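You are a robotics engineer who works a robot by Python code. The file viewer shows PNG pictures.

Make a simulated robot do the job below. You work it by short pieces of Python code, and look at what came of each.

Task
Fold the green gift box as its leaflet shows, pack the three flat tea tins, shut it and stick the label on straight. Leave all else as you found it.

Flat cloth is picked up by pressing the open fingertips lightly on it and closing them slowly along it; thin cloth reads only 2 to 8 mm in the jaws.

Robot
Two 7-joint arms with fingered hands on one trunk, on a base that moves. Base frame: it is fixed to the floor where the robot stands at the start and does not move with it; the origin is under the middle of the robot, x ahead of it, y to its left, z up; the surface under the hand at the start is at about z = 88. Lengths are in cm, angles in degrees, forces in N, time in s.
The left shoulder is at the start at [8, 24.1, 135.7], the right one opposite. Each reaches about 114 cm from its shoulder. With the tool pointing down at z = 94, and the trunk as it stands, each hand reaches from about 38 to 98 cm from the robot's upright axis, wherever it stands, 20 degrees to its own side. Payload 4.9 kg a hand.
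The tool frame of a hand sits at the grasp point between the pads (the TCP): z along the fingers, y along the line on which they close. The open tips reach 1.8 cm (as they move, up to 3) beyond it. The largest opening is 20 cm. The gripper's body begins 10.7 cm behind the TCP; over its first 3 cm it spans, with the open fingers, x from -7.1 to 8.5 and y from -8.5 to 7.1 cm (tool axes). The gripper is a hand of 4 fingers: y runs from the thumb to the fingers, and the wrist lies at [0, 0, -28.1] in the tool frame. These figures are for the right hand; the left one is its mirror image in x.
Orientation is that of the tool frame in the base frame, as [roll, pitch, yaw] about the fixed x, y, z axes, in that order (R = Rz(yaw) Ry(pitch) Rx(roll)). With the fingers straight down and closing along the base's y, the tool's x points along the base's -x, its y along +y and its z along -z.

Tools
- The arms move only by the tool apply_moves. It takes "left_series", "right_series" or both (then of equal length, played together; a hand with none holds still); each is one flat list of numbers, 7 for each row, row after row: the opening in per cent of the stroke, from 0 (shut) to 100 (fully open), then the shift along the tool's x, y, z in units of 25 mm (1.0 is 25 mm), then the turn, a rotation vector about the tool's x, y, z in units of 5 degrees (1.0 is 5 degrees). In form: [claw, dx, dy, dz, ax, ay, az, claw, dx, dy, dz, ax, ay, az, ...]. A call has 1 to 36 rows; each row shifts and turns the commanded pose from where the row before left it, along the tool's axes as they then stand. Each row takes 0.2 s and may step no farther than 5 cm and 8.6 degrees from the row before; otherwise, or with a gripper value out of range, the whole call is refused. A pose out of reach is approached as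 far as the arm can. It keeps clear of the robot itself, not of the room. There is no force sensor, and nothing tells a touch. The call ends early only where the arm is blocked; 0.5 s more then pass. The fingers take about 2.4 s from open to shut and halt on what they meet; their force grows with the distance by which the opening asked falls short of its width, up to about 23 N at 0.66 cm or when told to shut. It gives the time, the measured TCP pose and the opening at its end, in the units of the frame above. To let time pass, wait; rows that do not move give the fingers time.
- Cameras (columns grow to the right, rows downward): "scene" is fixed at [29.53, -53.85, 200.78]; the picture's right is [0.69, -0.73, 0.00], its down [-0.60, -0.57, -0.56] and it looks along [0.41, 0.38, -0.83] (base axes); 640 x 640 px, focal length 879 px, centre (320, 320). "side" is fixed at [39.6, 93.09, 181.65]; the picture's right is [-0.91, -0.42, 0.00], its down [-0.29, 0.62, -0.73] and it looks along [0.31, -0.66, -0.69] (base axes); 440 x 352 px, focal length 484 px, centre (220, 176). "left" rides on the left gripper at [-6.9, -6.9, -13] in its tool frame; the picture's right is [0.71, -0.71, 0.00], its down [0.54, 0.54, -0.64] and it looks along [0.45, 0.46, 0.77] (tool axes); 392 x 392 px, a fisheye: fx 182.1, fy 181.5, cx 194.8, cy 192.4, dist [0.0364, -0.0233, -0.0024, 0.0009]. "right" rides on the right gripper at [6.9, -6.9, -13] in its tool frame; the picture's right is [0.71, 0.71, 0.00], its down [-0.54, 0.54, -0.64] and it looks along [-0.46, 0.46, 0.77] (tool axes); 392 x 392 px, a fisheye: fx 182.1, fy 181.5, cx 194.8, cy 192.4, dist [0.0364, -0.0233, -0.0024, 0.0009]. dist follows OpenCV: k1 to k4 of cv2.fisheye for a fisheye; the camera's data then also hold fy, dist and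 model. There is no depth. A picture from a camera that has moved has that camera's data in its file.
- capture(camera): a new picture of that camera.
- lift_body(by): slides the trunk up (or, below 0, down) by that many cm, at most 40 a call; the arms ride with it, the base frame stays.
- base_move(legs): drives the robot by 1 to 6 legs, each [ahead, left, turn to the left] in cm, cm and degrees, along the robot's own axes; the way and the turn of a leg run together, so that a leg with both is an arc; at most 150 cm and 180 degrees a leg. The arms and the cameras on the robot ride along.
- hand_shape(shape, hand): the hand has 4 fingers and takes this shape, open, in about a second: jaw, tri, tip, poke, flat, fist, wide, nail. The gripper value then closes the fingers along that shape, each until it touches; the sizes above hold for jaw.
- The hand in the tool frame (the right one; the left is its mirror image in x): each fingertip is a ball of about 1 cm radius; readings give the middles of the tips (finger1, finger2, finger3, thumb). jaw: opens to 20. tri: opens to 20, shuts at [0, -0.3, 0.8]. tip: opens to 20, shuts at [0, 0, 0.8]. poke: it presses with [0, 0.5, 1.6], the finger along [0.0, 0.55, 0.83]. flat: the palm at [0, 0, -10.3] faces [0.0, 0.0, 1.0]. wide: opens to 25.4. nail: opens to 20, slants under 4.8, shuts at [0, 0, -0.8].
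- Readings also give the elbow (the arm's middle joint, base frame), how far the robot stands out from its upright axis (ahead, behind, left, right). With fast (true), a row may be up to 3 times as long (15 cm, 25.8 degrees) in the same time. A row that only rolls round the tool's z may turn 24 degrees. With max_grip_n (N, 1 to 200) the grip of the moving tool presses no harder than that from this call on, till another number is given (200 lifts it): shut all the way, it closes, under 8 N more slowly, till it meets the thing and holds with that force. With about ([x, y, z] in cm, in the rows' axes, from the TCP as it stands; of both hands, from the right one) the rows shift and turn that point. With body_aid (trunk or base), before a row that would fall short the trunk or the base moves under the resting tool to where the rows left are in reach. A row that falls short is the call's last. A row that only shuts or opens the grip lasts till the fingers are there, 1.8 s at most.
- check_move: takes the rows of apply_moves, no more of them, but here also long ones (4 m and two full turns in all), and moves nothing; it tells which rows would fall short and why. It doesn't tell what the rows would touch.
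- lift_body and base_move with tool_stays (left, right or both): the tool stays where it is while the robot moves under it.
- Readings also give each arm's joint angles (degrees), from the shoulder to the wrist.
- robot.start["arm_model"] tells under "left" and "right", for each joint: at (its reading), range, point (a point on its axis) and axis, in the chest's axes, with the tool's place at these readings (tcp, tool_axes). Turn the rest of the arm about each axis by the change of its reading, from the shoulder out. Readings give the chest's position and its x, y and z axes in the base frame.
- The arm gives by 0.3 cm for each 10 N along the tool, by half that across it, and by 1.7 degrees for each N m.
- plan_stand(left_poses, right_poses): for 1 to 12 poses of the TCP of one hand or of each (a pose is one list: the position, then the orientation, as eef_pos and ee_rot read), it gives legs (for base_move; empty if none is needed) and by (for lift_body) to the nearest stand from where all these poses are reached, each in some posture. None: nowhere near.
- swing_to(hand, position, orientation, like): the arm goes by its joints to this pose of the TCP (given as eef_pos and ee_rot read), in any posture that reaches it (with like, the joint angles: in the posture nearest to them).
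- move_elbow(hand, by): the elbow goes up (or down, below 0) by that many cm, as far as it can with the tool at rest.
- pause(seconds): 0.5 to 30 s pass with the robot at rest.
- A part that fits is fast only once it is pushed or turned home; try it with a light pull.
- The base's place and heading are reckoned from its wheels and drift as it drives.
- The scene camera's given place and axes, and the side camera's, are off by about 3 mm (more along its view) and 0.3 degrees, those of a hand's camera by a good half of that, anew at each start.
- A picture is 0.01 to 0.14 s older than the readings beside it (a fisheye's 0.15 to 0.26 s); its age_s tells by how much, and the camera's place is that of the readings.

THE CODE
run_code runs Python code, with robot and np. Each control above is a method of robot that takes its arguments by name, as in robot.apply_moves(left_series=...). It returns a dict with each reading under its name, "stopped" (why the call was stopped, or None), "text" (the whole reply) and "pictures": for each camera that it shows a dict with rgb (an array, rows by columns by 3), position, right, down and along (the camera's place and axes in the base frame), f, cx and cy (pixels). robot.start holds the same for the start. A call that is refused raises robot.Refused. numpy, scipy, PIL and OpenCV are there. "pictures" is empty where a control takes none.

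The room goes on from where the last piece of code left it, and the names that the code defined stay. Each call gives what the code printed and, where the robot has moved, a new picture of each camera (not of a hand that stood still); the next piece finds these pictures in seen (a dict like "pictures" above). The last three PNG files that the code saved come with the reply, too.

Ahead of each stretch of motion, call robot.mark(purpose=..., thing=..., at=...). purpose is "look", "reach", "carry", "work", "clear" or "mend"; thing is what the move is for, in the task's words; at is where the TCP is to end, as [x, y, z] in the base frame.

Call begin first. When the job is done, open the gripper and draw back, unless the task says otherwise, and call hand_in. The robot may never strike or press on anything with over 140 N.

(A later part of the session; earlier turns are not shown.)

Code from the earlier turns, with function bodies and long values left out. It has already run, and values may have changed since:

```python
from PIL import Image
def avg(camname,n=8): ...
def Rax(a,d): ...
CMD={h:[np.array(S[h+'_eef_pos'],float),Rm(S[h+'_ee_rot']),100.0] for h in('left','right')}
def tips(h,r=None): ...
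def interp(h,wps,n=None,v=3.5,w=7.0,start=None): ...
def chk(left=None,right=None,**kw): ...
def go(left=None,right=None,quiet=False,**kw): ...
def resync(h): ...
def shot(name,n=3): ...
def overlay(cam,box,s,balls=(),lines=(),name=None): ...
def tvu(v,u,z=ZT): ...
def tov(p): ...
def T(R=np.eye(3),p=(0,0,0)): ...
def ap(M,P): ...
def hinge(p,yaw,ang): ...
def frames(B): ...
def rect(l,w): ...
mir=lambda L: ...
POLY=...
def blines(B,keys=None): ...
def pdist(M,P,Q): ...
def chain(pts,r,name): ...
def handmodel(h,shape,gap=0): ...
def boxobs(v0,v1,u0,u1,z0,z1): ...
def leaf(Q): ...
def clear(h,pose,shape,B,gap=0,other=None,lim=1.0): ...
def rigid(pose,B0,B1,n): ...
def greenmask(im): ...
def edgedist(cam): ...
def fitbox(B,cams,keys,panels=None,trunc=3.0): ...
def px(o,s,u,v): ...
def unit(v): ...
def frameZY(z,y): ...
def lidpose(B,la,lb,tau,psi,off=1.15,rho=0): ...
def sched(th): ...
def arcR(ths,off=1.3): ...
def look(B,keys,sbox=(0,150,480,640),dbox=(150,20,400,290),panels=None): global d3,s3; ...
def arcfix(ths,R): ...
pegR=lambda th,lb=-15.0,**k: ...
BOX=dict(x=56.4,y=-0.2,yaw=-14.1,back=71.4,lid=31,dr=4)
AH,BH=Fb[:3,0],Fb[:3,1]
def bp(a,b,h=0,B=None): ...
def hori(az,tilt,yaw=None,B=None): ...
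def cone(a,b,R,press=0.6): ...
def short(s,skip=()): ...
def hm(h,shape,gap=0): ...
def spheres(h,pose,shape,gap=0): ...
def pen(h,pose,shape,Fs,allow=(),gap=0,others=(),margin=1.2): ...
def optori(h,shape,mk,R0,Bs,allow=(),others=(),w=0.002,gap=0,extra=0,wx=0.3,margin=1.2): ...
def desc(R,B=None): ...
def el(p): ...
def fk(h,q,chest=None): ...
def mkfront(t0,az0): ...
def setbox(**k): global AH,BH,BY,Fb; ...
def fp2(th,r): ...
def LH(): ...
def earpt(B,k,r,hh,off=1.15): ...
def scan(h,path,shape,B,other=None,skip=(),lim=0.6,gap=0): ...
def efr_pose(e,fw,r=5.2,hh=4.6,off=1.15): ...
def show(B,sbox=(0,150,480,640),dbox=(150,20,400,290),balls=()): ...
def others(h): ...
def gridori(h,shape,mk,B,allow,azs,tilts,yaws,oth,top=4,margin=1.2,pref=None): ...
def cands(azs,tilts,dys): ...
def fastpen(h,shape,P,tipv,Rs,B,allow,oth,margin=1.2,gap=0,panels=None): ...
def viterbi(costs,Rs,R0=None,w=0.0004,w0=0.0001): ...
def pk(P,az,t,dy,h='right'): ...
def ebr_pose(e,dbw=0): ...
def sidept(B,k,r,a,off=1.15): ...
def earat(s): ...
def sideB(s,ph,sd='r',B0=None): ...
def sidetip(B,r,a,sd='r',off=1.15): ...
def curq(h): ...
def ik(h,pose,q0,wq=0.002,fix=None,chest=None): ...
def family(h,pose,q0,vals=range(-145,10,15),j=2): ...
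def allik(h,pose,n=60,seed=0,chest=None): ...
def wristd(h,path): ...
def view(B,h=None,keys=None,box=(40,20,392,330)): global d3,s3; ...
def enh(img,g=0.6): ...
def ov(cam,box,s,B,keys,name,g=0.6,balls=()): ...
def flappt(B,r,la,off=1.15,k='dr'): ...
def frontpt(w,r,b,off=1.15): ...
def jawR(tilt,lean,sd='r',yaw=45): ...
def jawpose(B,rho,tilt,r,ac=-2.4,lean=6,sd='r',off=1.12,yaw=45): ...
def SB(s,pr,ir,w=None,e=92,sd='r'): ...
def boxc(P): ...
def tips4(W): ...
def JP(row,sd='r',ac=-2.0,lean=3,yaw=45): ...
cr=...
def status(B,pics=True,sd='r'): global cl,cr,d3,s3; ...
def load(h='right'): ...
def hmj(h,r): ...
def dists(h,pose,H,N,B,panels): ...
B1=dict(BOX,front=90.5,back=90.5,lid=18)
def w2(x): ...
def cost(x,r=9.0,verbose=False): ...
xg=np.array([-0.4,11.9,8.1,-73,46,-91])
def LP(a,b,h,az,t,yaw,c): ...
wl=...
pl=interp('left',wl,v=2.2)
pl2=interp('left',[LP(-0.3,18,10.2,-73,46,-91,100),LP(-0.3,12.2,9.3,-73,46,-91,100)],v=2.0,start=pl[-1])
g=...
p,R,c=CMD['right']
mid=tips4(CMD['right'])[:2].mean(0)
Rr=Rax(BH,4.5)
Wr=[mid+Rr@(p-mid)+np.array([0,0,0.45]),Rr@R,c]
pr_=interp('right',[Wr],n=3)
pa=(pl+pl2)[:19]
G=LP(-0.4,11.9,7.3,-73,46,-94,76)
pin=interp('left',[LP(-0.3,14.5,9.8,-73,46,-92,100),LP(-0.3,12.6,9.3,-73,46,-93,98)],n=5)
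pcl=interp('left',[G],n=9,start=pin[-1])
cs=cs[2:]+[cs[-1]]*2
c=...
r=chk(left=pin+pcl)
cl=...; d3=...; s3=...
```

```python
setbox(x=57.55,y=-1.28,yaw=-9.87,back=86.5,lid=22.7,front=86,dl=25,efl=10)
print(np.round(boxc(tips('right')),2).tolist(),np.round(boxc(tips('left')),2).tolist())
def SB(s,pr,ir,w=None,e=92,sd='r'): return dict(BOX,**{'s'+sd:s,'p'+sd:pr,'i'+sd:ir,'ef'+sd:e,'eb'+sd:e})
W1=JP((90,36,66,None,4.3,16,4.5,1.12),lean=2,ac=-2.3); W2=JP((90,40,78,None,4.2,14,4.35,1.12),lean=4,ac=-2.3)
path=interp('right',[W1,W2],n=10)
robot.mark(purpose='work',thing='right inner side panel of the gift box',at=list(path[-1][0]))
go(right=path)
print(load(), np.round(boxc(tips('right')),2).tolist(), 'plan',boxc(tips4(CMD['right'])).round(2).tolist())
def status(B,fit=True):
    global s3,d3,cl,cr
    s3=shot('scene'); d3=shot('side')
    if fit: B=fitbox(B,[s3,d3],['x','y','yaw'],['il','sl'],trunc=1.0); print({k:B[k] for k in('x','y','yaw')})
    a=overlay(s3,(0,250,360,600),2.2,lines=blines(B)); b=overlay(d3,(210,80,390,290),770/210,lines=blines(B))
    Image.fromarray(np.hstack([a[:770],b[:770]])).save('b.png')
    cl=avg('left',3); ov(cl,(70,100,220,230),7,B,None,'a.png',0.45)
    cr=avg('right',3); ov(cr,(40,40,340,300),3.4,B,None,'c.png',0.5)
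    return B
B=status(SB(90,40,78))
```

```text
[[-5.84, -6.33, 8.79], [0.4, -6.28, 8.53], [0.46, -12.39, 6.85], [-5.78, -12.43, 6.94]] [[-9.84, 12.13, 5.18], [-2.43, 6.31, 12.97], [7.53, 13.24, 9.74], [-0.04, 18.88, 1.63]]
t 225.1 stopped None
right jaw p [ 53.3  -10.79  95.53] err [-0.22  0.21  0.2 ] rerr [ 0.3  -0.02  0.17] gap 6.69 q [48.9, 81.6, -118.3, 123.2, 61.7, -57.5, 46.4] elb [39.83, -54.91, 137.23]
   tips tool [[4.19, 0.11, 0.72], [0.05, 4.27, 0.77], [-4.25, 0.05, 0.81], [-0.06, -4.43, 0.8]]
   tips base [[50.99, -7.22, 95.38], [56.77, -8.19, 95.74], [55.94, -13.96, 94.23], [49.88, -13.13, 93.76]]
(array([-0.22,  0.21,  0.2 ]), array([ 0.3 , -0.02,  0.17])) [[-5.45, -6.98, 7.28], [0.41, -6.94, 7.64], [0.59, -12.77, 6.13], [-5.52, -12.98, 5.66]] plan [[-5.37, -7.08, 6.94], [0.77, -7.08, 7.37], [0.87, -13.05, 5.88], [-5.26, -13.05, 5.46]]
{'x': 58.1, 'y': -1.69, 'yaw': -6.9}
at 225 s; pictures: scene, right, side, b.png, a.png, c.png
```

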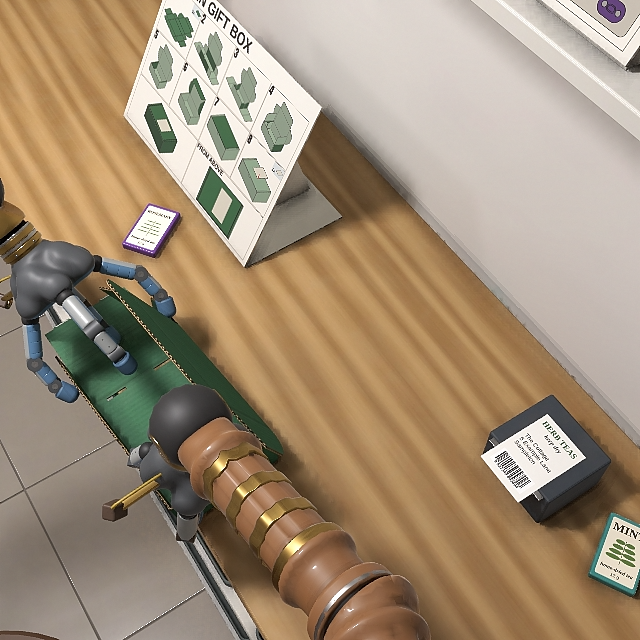

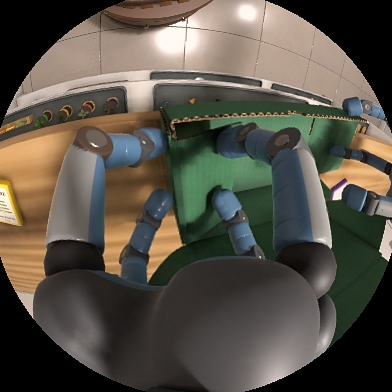

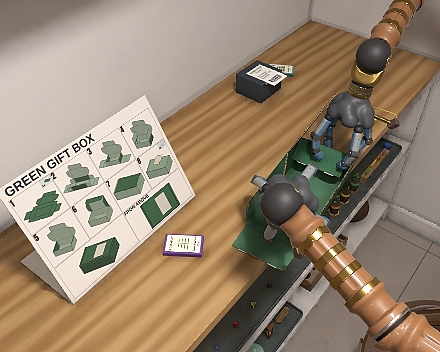

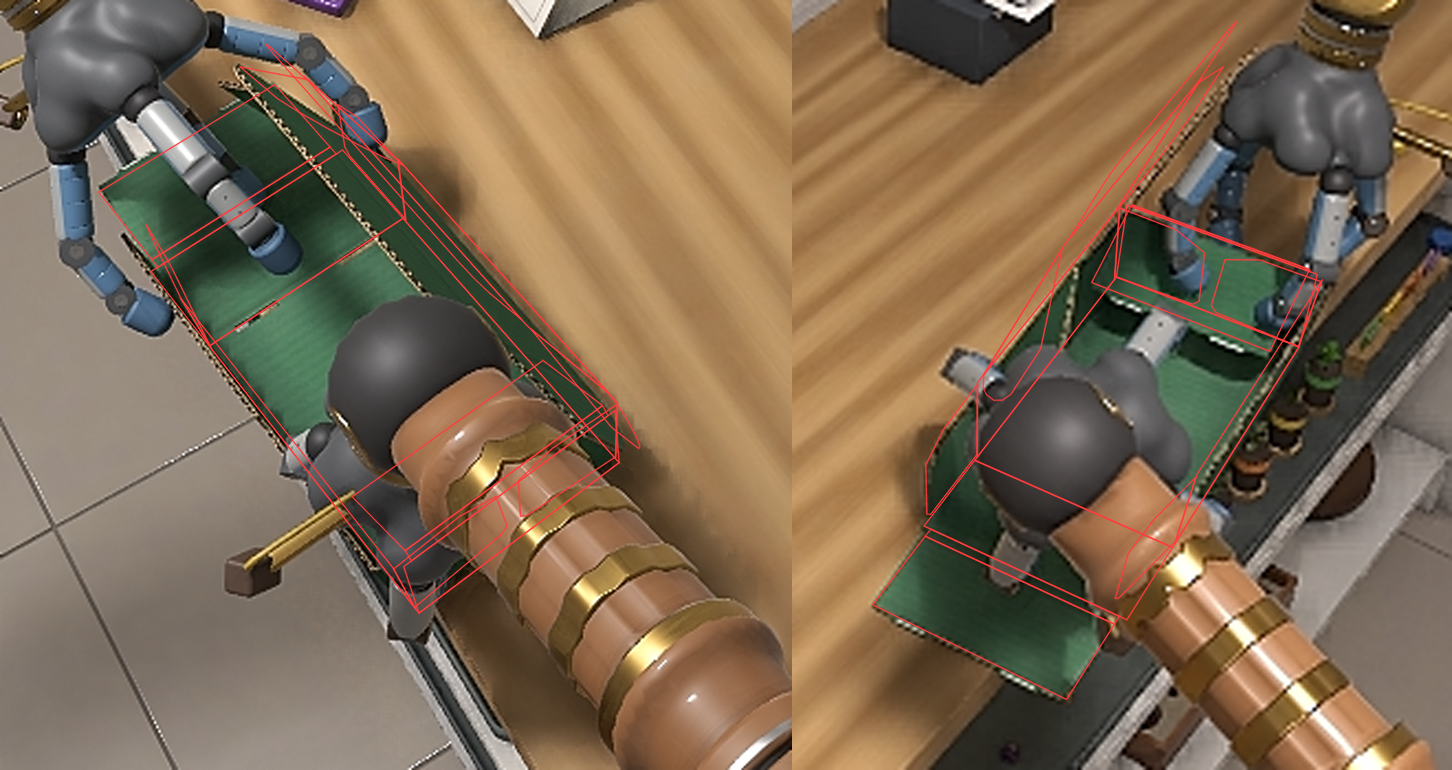

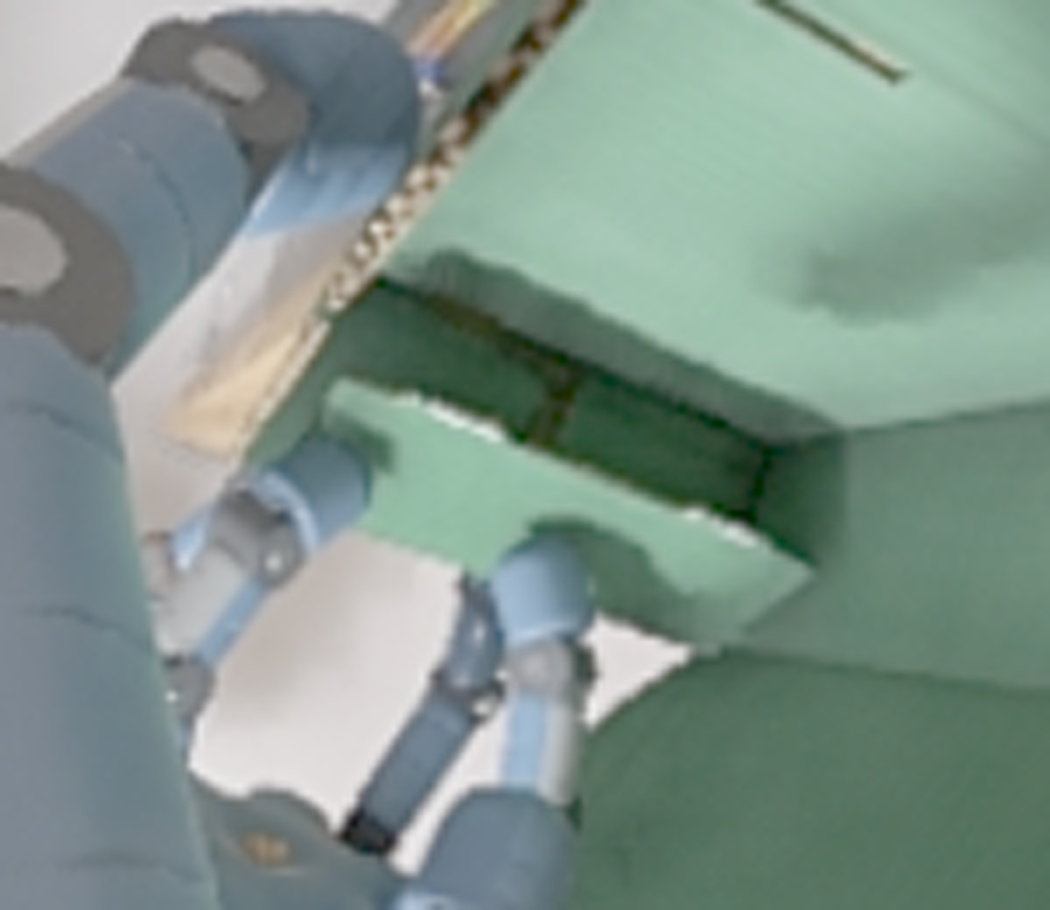

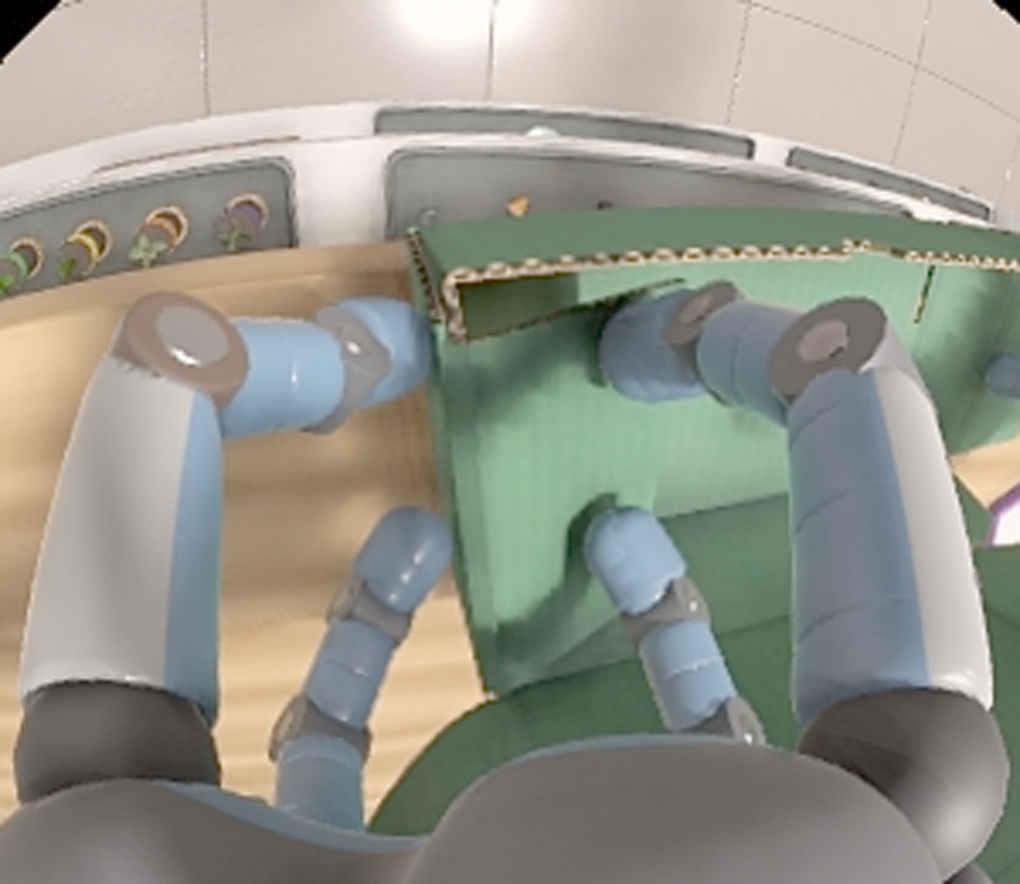

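```python
B=dict(SB(90,40,72),tip=3,back=88,front=87,lid=24,dl=25,efl=8)
for t0 in(1.5,4):
    B2=fitbox(dict(B,tip=t0),[s3,d3],['x','y','yaw','tip','front','back'],['il','sl','front','efl','ebl','ir'],trunc=1.2); print({k:B2[k] for k in('x','y','yaw','tip','front','back')})
B2=fitbox(B2,[s3,d3],['lid','dl'],['tuck','dl','dr'],trunc=1.2); print(B2)
show(B2,sbox=(0,250,360,600),dbox=(210,80,390,290))
ov(cl,(0,0,392,330),3,B2,list(POLY),'c.png',0.6);
print(np.round(boxc(tips('left')),2).tolist(), load('left'))
```

```text
{'x': 58.05, 'y': -1.42, 'yaw': -7.2, 'tip': -2.73, 'front': 80.02, 'back': 93.12}
{'x': 58.05, 'y': -1.42, 'yaw': -7.2, 'tip': -2.77, 'front': 79.98, 'back': 93.16}
{'x': 58.05, 'y': -1.42, 'yaw': -7.2, 'back': 93.16, 'lid': 22.26, 'dr': 4, 'front': 79.98, 'efr': 92, 'ebr': 92, 'sr': 90, 'pr': 40, 'ir': 72, 'dl': 25.47, 'efl': 8, 'tip': -2.77}
[[-9.64, 12.2, 5.12], [-2.54, 6.42, 13.08], [6.89, 13.19, 9.49], [-0.14, 18.99, 1.6]] (array([-0.09,  0.03,  0.09]), array([0.05, 0.13, 0.19]))
at 225 s; pictures: a.png, b.png, c.png
```

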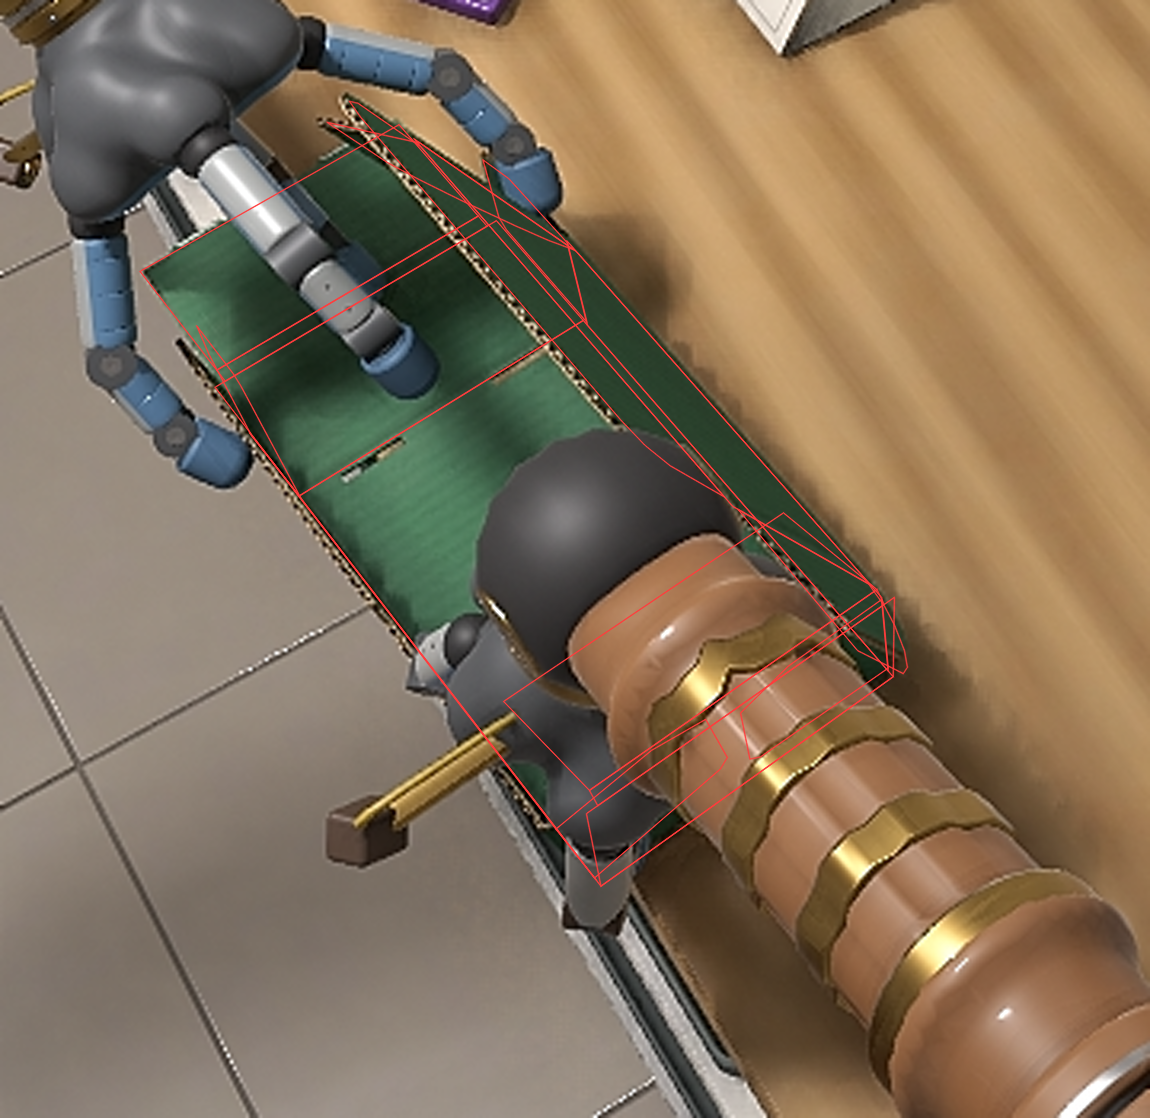

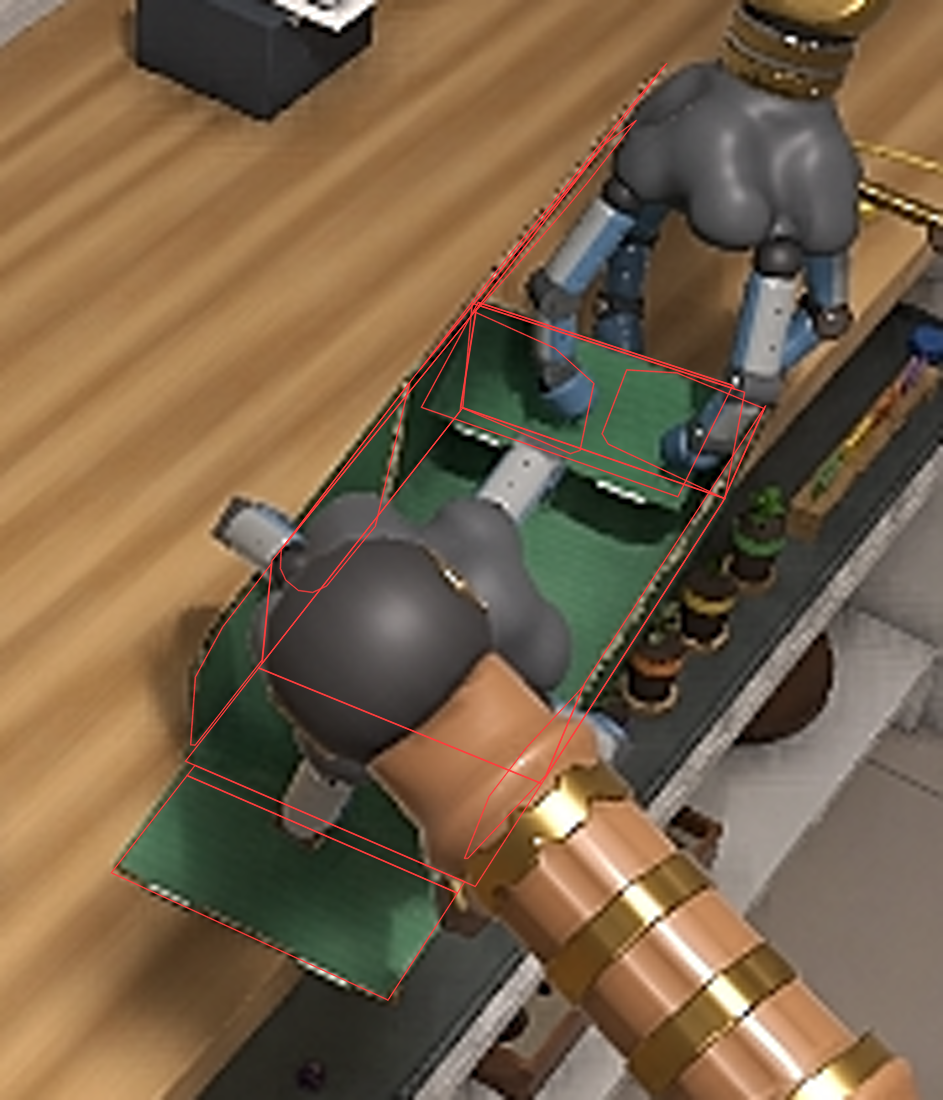

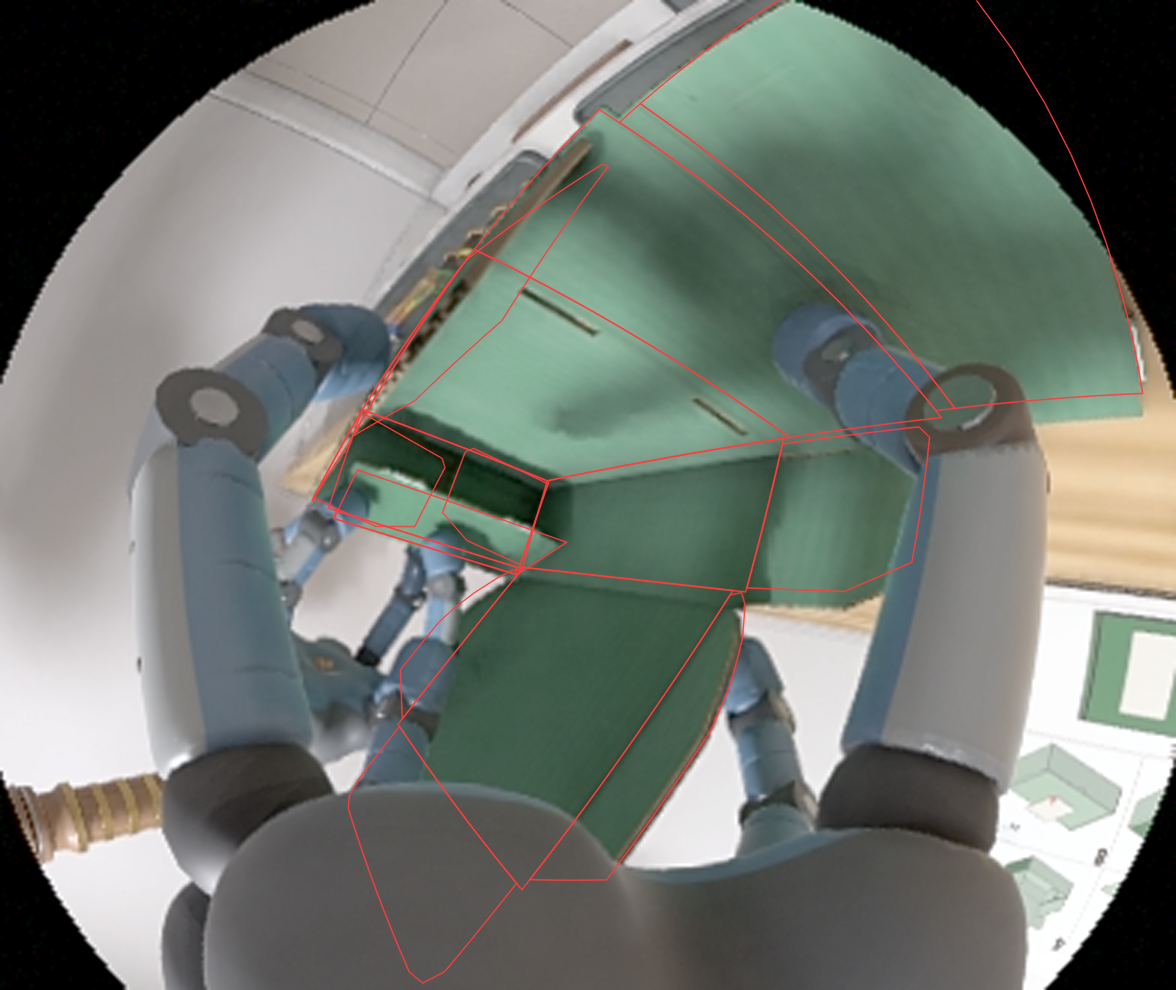

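```python
B2=fitbox(dict(SB(90,40,72),x=58.1,y=-1.6,yaw=-7,back=90,front=83,lid=22,dl=25,efl=3),[s3,d3],['x','y','yaw','front','back'],['il','sl','front','efl','ebl','ir'],trunc=1.2); print(B2)
setbox(x=58.05,y=-1.55,yaw=-7.1,front=84,back=90,lid=22.5,dl=25,efl=3)
print(np.round(boxc(tips('right')),2).tolist(),np.round(boxc(tips('left')),2).tolist())
p,R,c=CMD['left']; La=[p+np.array([0,0,-0.7]),R,76]; Lb=[p+np.array([0,0,-1.2]),R,69]
pathL=interp('left',[La],n=2)+interp('left',[Lb],n=4,start=La)
W1=JP((90,42,78,None,4.2,14,4.35,1.12),lean=5,ac=-2.6); W2=JP((90,50,84,None,4.2,10,4.0,1.12),lean=7,ac=-2.4)
print(boxc(tips4(W2)).round(2).tolist(),clear('right',W2,'jaw',SB(90,50,84),gap=6))
pathR=[CMD['right']]*2+interp('right',[W1,W2],n=12)
r=chk(left=pathL,right=pathR)
go(left=pathL,right=pathR)
print(load(), np.round(boxc(tips('right')),2).tolist(), 'plan',boxc(tips4(CMD['right'])).round(2).tolist()); print(np.round(boxc(tips('left')),2).tolist())
B=status(dict(SB(90,50,84),front=88))
```

```text
{'x': 58.06, 'y': -1.55, 'yaw': -7.09, 'back': 92.29, 'lid': 22, 'dr': 4, 'front': 82.83, 'efr': 92, 'ebr': 92, 'sr': 90, 'pr': 40, 'ir': 72, 'dl': 25, 'efl': 3}
[[-6.31, -6.5, 7.28], [-0.45, -6.75, 7.64], [-0.56, -12.57, 6.13], [-6.67, -12.5, 5.66]] [[-9.57, 12.86, 5.12], [-2.76, 6.74, 13.08], [6.99, 13.05, 9.49], [0.25, 19.18, 1.6]]
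[[-5.21, -7.34, 5.6], [0.41, -7.34, 6.29], [0.53, -12.91, 5.31], [-5.09, -12.91, 4.62]] body/lid:-1.1 body/tuck:-0.9 th/efr:0.6 th_tip/efr:0.3 f3_tip/ebr:0.5 body/dr:-1.0 f3/sr:0.2 f3_tip/sr:-0.1 th/sr:0.2 th_tip/sr:-0.1 f3/pr:0.2 f3_tip/pr:0.2 th/pr:0.2 th_tip/pr:0.5 f1_tip/ir:-0.0 f2_tip/ir:0.5 f3/ir:0.7 f3_tip/ir:0.9 th/ir:0.9
every row is in reach
left fingertips at the last pose, as now bent (base frame): [[50.1, 12.4, 92.0], [56.1, 5.4, 99.9], [66.5, 10.4, 96.4], [60.6, 17.4, 88.4]]
right fingertips at the last pose, as now bent (base frame): [[51.8, -7.8, 93.9], [57.6, -8.6, 94.7], [57.0, -14.5, 93.6], [50.9, -13.8, 92.8]]
t 228.4 stopped None
left jaw p [58.22 11.96 94.91] err [-0.19 -0.05  0.22] rerr [ 0.33  0.1  -0.03] gap 13.28 q [78.2, 34.5, -94.4, 108.8, -107.2, 76.1, 103.1] elb [17.14, 47.84, 108.68]
   tips tool [[-7.77, -0.01, 0.91], [-0.03, 7.75, 0.87], [7.84, -0.02, 0.82], [-0.08, -7.28, 0.82]]
   tips base [[50.86, 12.23, 92.28], [56.25, 5.95, 99.47], [65.83, 10.48, 96.33], [60.13, 16.46, 89.45]]
right jaw p [ 54.29 -11.22  94.65] err [-0.07  0.22  0.27] rerr [ 0.09 -0.03 -0.23] gap 5.99 q [46.1, 81.9, -119.1, 122.3, 58.5, -60.7, 47.5] elb [40.94, -53.15, 137.42]
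   tips tool [[3.76, 0.14, 0.73], [0.0, 3.61, 0.76], [-3.89, -0.19, 0.67], [0.0, -3.75, 0.75]]
   tips base [[52.16, -8.08, 94.1], [57.18, -8.92, 94.66], [56.66, -14.27, 93.81], [51.51, -13.36, 93.13]]
(array([-0.07,  0.22,  0.27]), array([ 0.09, -0.03, -0.23])) [[-5.04, -7.21, 6.0], [0.05, -7.43, 6.56], [0.19, -12.8, 5.71], [-5.03, -12.53, 5.03]] plan [[-5.21, -7.34, 5.6], [0.41, -7.34, 6.29], [0.53, -12.91, 5.31], [-5.09, -12.91, 4.62]]
[[-8.84, 12.78, 4.18], [-2.72, 7.22, 11.37], [6.24, 12.9, 8.23], [-0.16, 18.13, 1.35]]
{'x': 59.27, 'y': -2.29, 'yaw': -9.95}
at 228 s; pictures: scene, right, left, side, b.png, a.png, c.png
```

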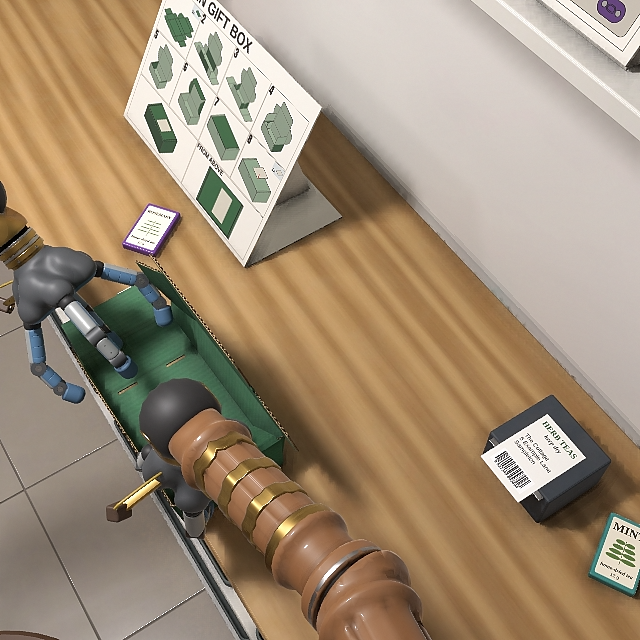

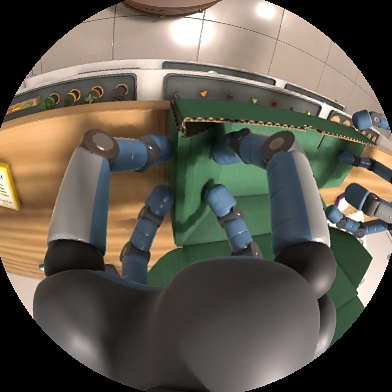

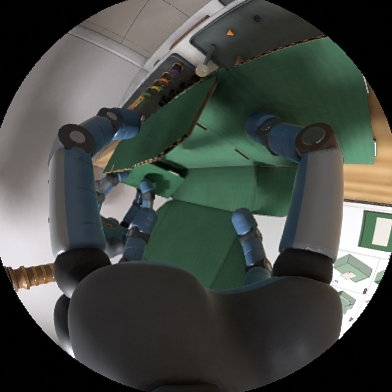

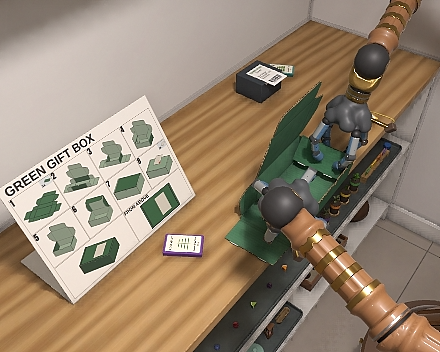

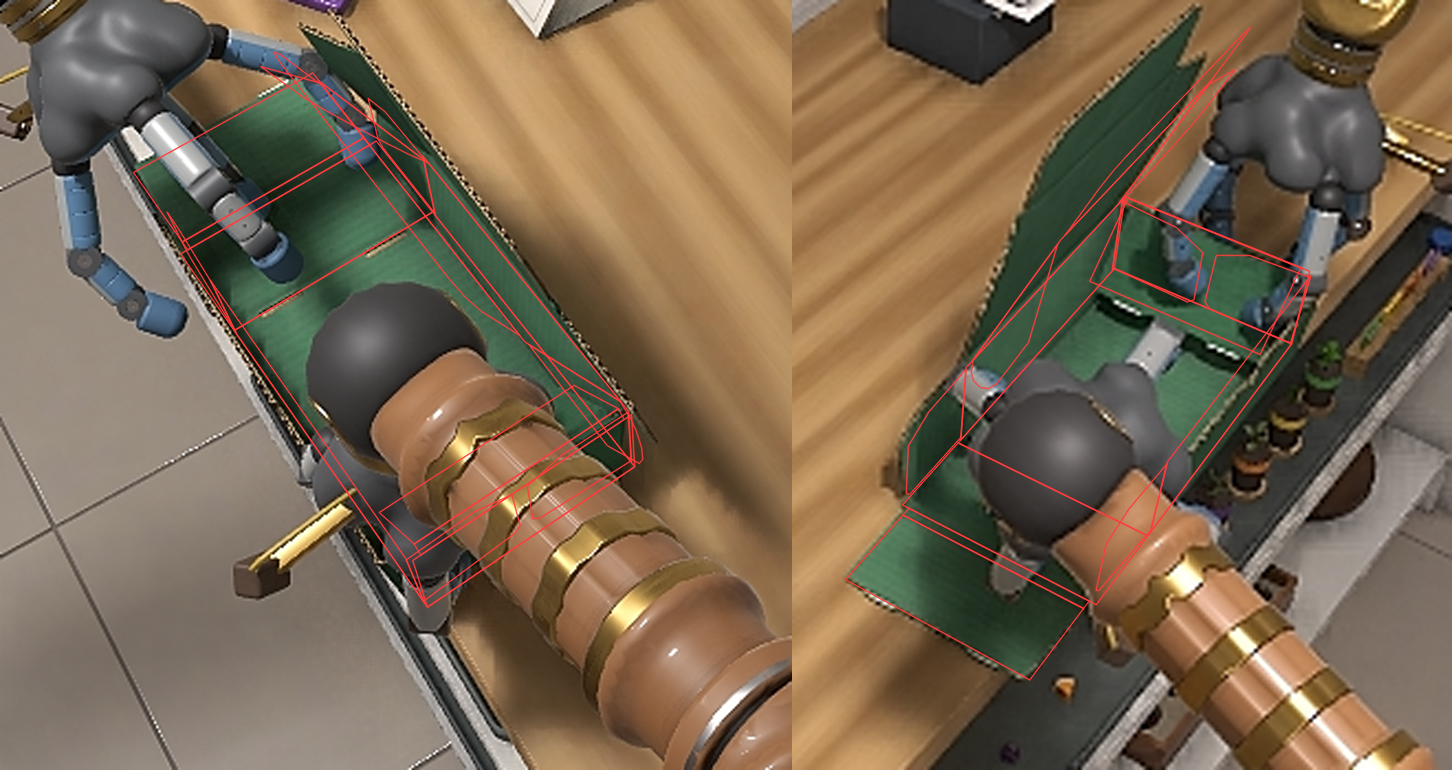

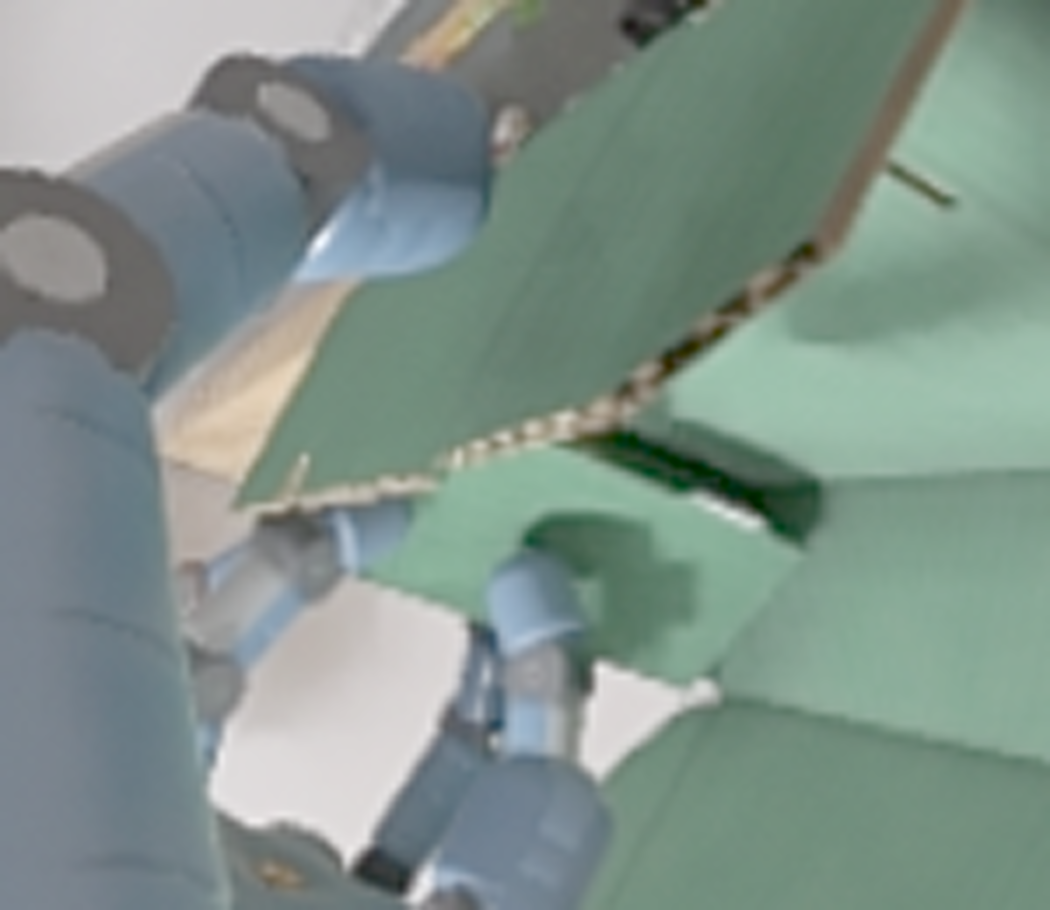

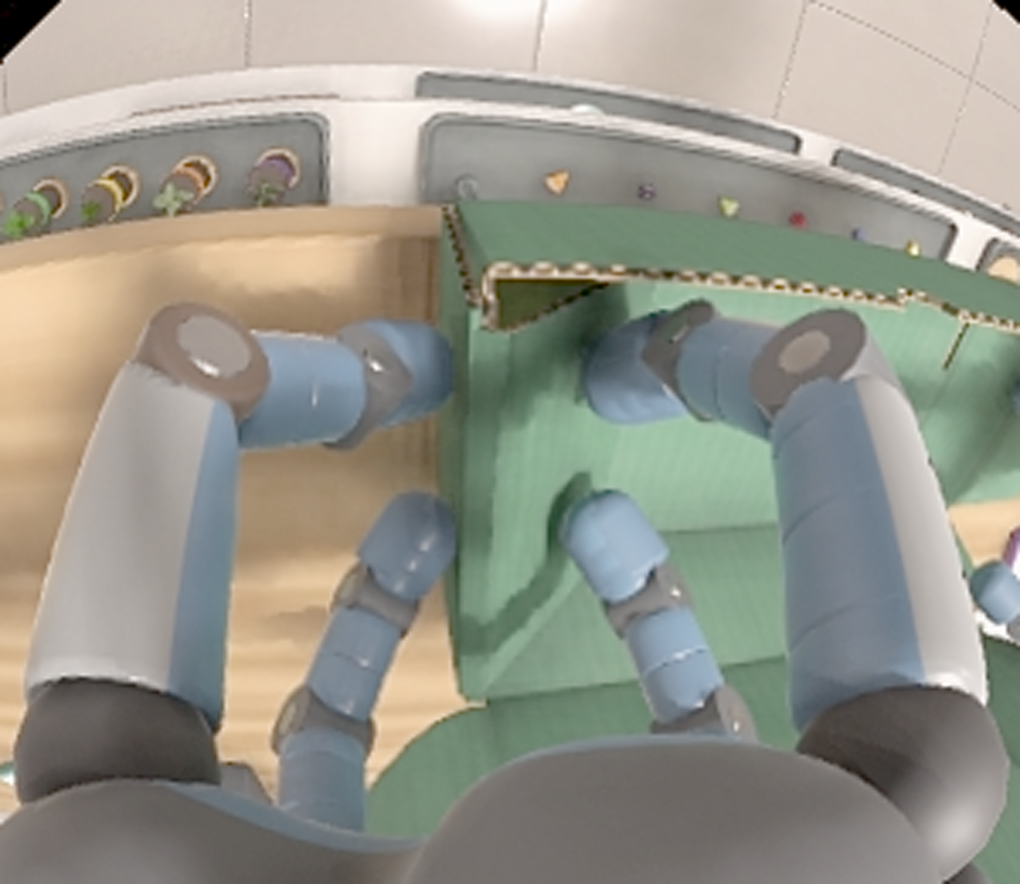

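```python
B=dict(SB(90,45,84),x=59.27,y=-2.29,yaw=-9.95,front=82,back=80,lid=22,dl=14,efl=3)
for it in range(2):
    B=fitbox(B,[s3,d3],['back','lid','dl'],['ebl','tuck','dl','dr'],trunc=1.5)
    B=fitbox(B,[s3,d3],['x','y','yaw','front'],['il','sl','front','efl','ebl','tuck','dr'],trunc=1.0)
print(B)
show(B,sbox=(0,230,360,590),dbox=(200,70,390,290))
a=ov(cl,(40,20,392,300),2,B,list(POLY),None,0.6); b=ov(cr,(40,40,392,320),2,B,list(POLY),None,0.6); Image.fromarray(np.vstack([a,b])).save('c.png')
```

```text
{'x': 59.06, 'y': -2.06, 'yaw': -10.9, 'back': 82.9, 'lid': 22.09, 'dr': 4, 'front': 83.97, 'efr': 92, 'ebr': 92, 'sr': 90, 'pr': 45, 'ir': 84, 'dl': 17.08, 'efl': 3}
at 228 s; pictures: a.png, b.png, c.png
```

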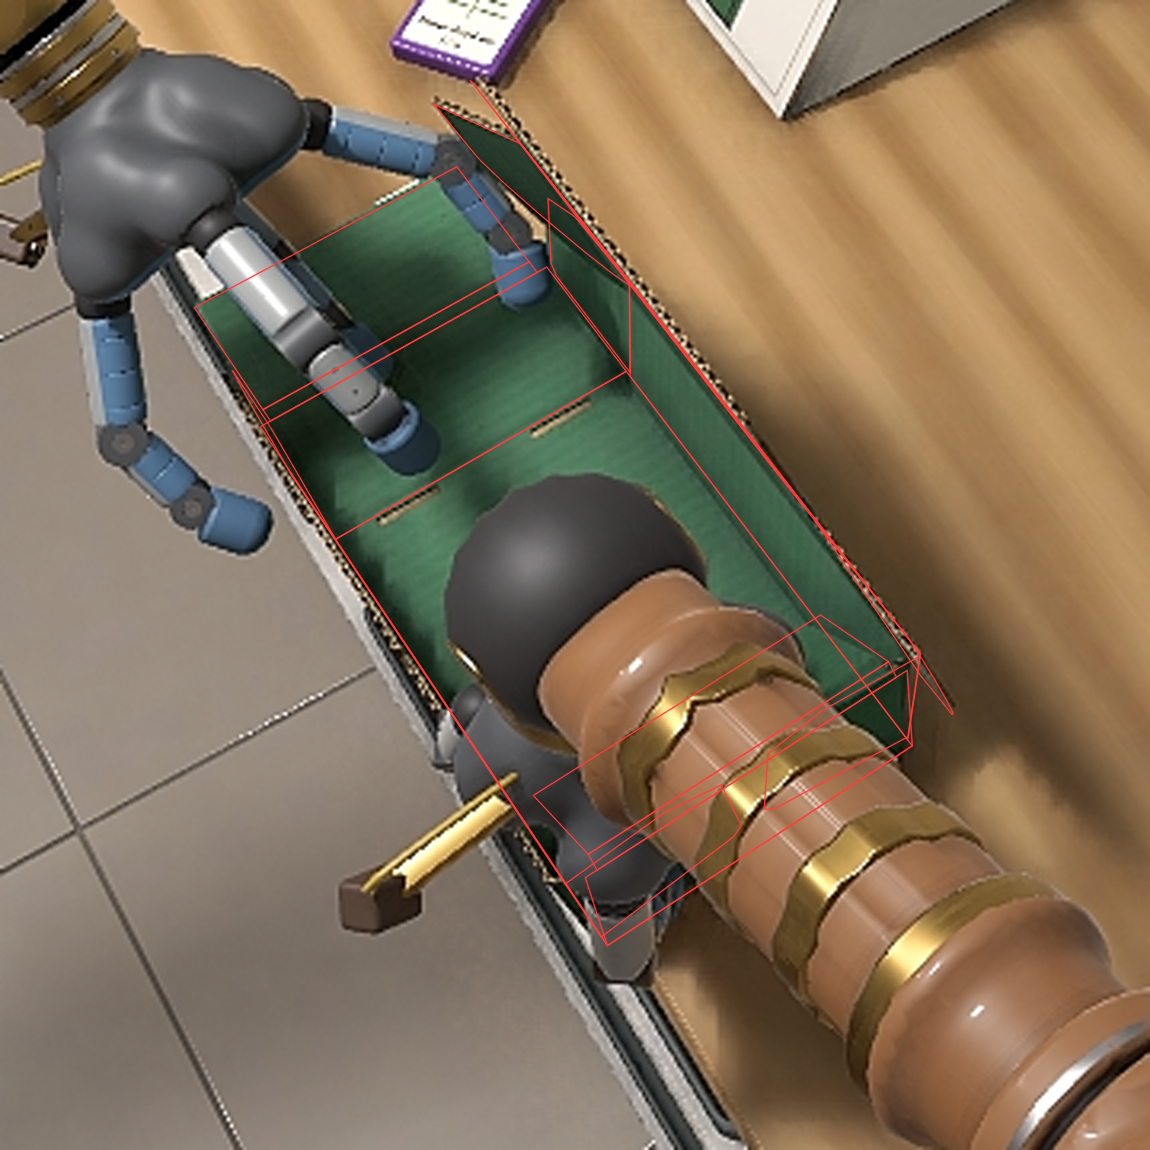

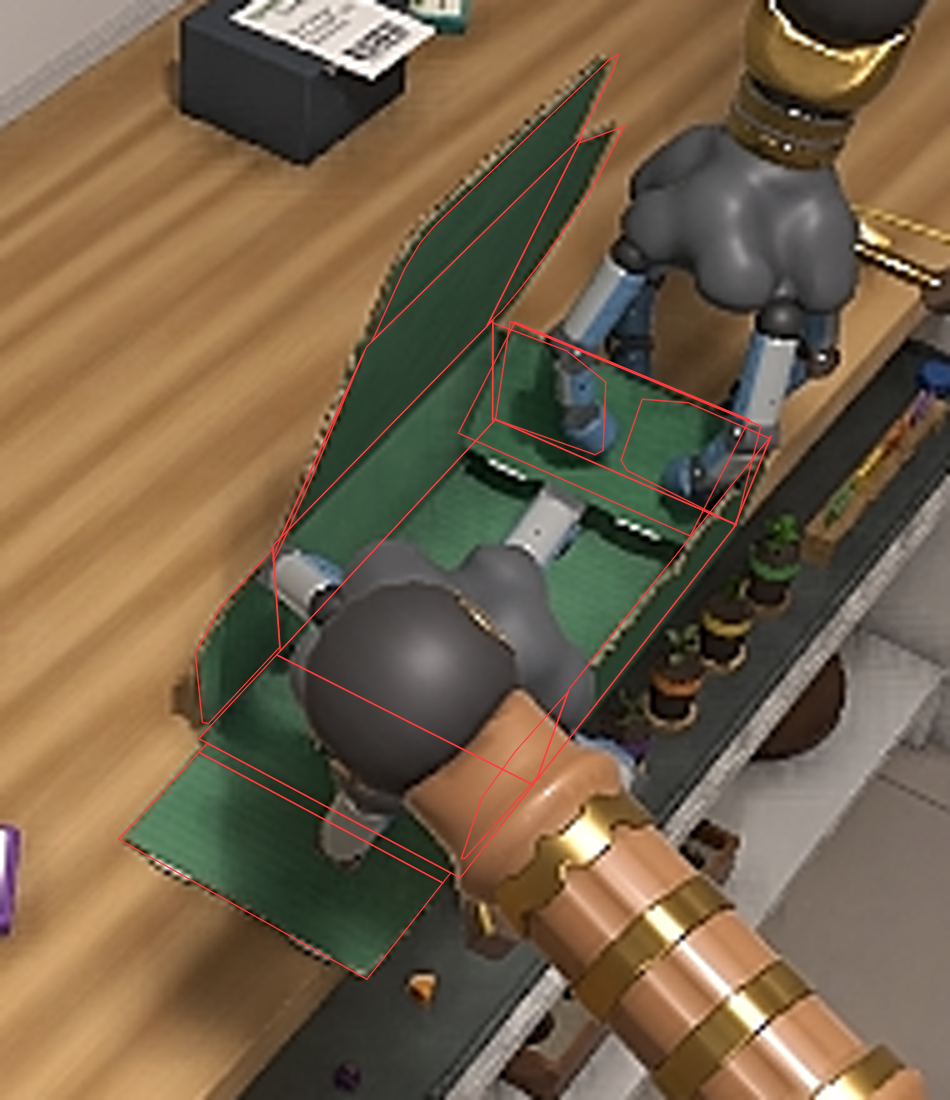

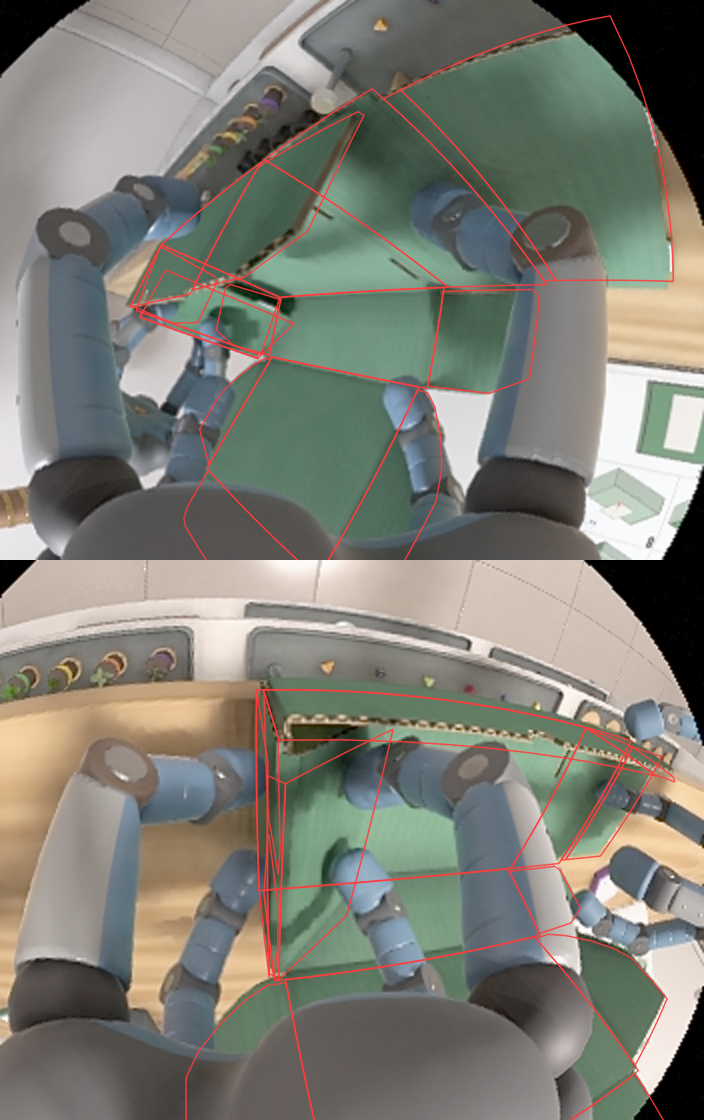

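```python
setbox(x=59.06,y=-2.06,yaw=-10.9,front=83,back=82.9,lid=22,dl=17,efl=3)
print(np.round(boxc(tips('right')),2).tolist(),np.round(boxc(tips('left')),2).tolist(), 'cmd',boxc(tips4(CMD['right'])).round(2).tolist())
W1=JP((90,52,88,None,4.4,8,3.8,1.1),lean=7,ac=-2.6); W2=JP((90,62,92,None,4.5,5,3.35,1.1),lean=7,ac=-2.4)
for W_ in(W1,W2): print(boxc(tips4(W_)).round(2).tolist())
pathR=interp('right',[W1,W2],n=12)
r=chk(right=pathR)
go(right=pathR)
print(load(), np.round(boxc(tips('right')),2).tolist(), 'plan',boxc(tips4(CMD['right'])).round(2).tolist())
def status(B):
    global s3,d3,cl,cr
    s3=shot('scene'); d3=shot('side')
    B=fitbox(B,[s3,d3],['back','lid'],['ebl','tuck','dl','dr'],trunc=1.5)
    B=fitbox(B,[s3,d3],['x','y','yaw','front'],['il','sl','front','efl','ebl','tuck','dr'],trunc=1.0); print({k:B[k] for k in('x','y','yaw','front','back','lid')})
    a=overlay(s3,(0,250,360,600),2.2,lines=blines(B)); b=overlay(d3,(210,80,390,290),770/210,lines=blines(B))
    Image.fromarray(np.hstack([a[:770],b[:770]])).save('b.png')
    cl=avg('left',3); ov(cl,(80,120,230,230),7,B,None,'a.png',0.45)
    cr=avg('right',3); ov(cr,(90,70,320,280),4.6,B,None,'c.png',0.5)
    return B
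B=status(SB(90,62,92))
```

```text
[[-5.64, -7.22, 6.0], [-0.55, -7.1, 6.56], [-0.05, -12.44, 5.71], [-5.28, -12.53, 5.03]] [[-10.76, 12.48, 4.18], [-4.28, 7.33, 11.37], [4.28, 13.6, 8.23], [-2.45, 18.39, 1.35]] cmd [[-5.8, -7.36, 5.6], [-0.2, -6.99, 6.29], [0.29, -12.54, 5.31], [-5.31, -12.91, 4.62]]
[[-5.27, -7.46, 5.0], [0.07, -7.46, 5.65], [0.16, -12.78, 4.91], [-5.18, -12.78, 4.26]]
[[-4.75, -8.15, 3.95], [-0.05, -8.15, 4.52], [0.0, -12.86, 4.11], [-4.7, -12.86, 3.54]]
every row is in reach
right fingertips at the last pose, as now bent (base frame): [[52.5, -8.6, 92.4], [57.5, -9.8, 93.0], [56.6, -15.0, 92.5], [51.6, -13.9, 91.9]]
t 231.3 stopped None
right jaw p [ 54.34 -11.84  93.11] err [-0.29  0.14  0.14] rerr [0.34 0.09 0.2 ] gap 5.3 q [42.7, 81.4, -119.8, 120.3, 58.1, -65.1, 52.7] elb [42.74, -51.47, 137.04]
   tips tool [[2.76, 0.13, 0.41], [0.09, 2.58, 0.3], [-2.65, -0.07, 0.33], [0.04, -2.88, 0.36]]
   tips base [[52.94, -9.46, 92.67], [56.43, -10.29, 93.2], [55.83, -14.04, 92.82], [52.02, -13.4, 92.32]]
(array([-0.29,  0.14,  0.14]), array([0.34, 0.09, 0.2 ])) [[-4.61, -8.43, 4.57], [-1.03, -8.58, 5.1], [-0.91, -12.38, 4.72], [-4.76, -12.47, 4.22]] plan [[-4.75, -8.15, 3.95], [-0.05, -8.15, 4.52], [0.0, -12.86, 4.11], [-4.7, -12.86, 3.54]]
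{'x': 59.03, 'y': -2.16, 'yaw': -10.8, 'front': 85.0, 'back': 83.32, 'lid': 21.51}
at 232 s; pictures: scene, right, left, side, b.png, a.png, c.png
```

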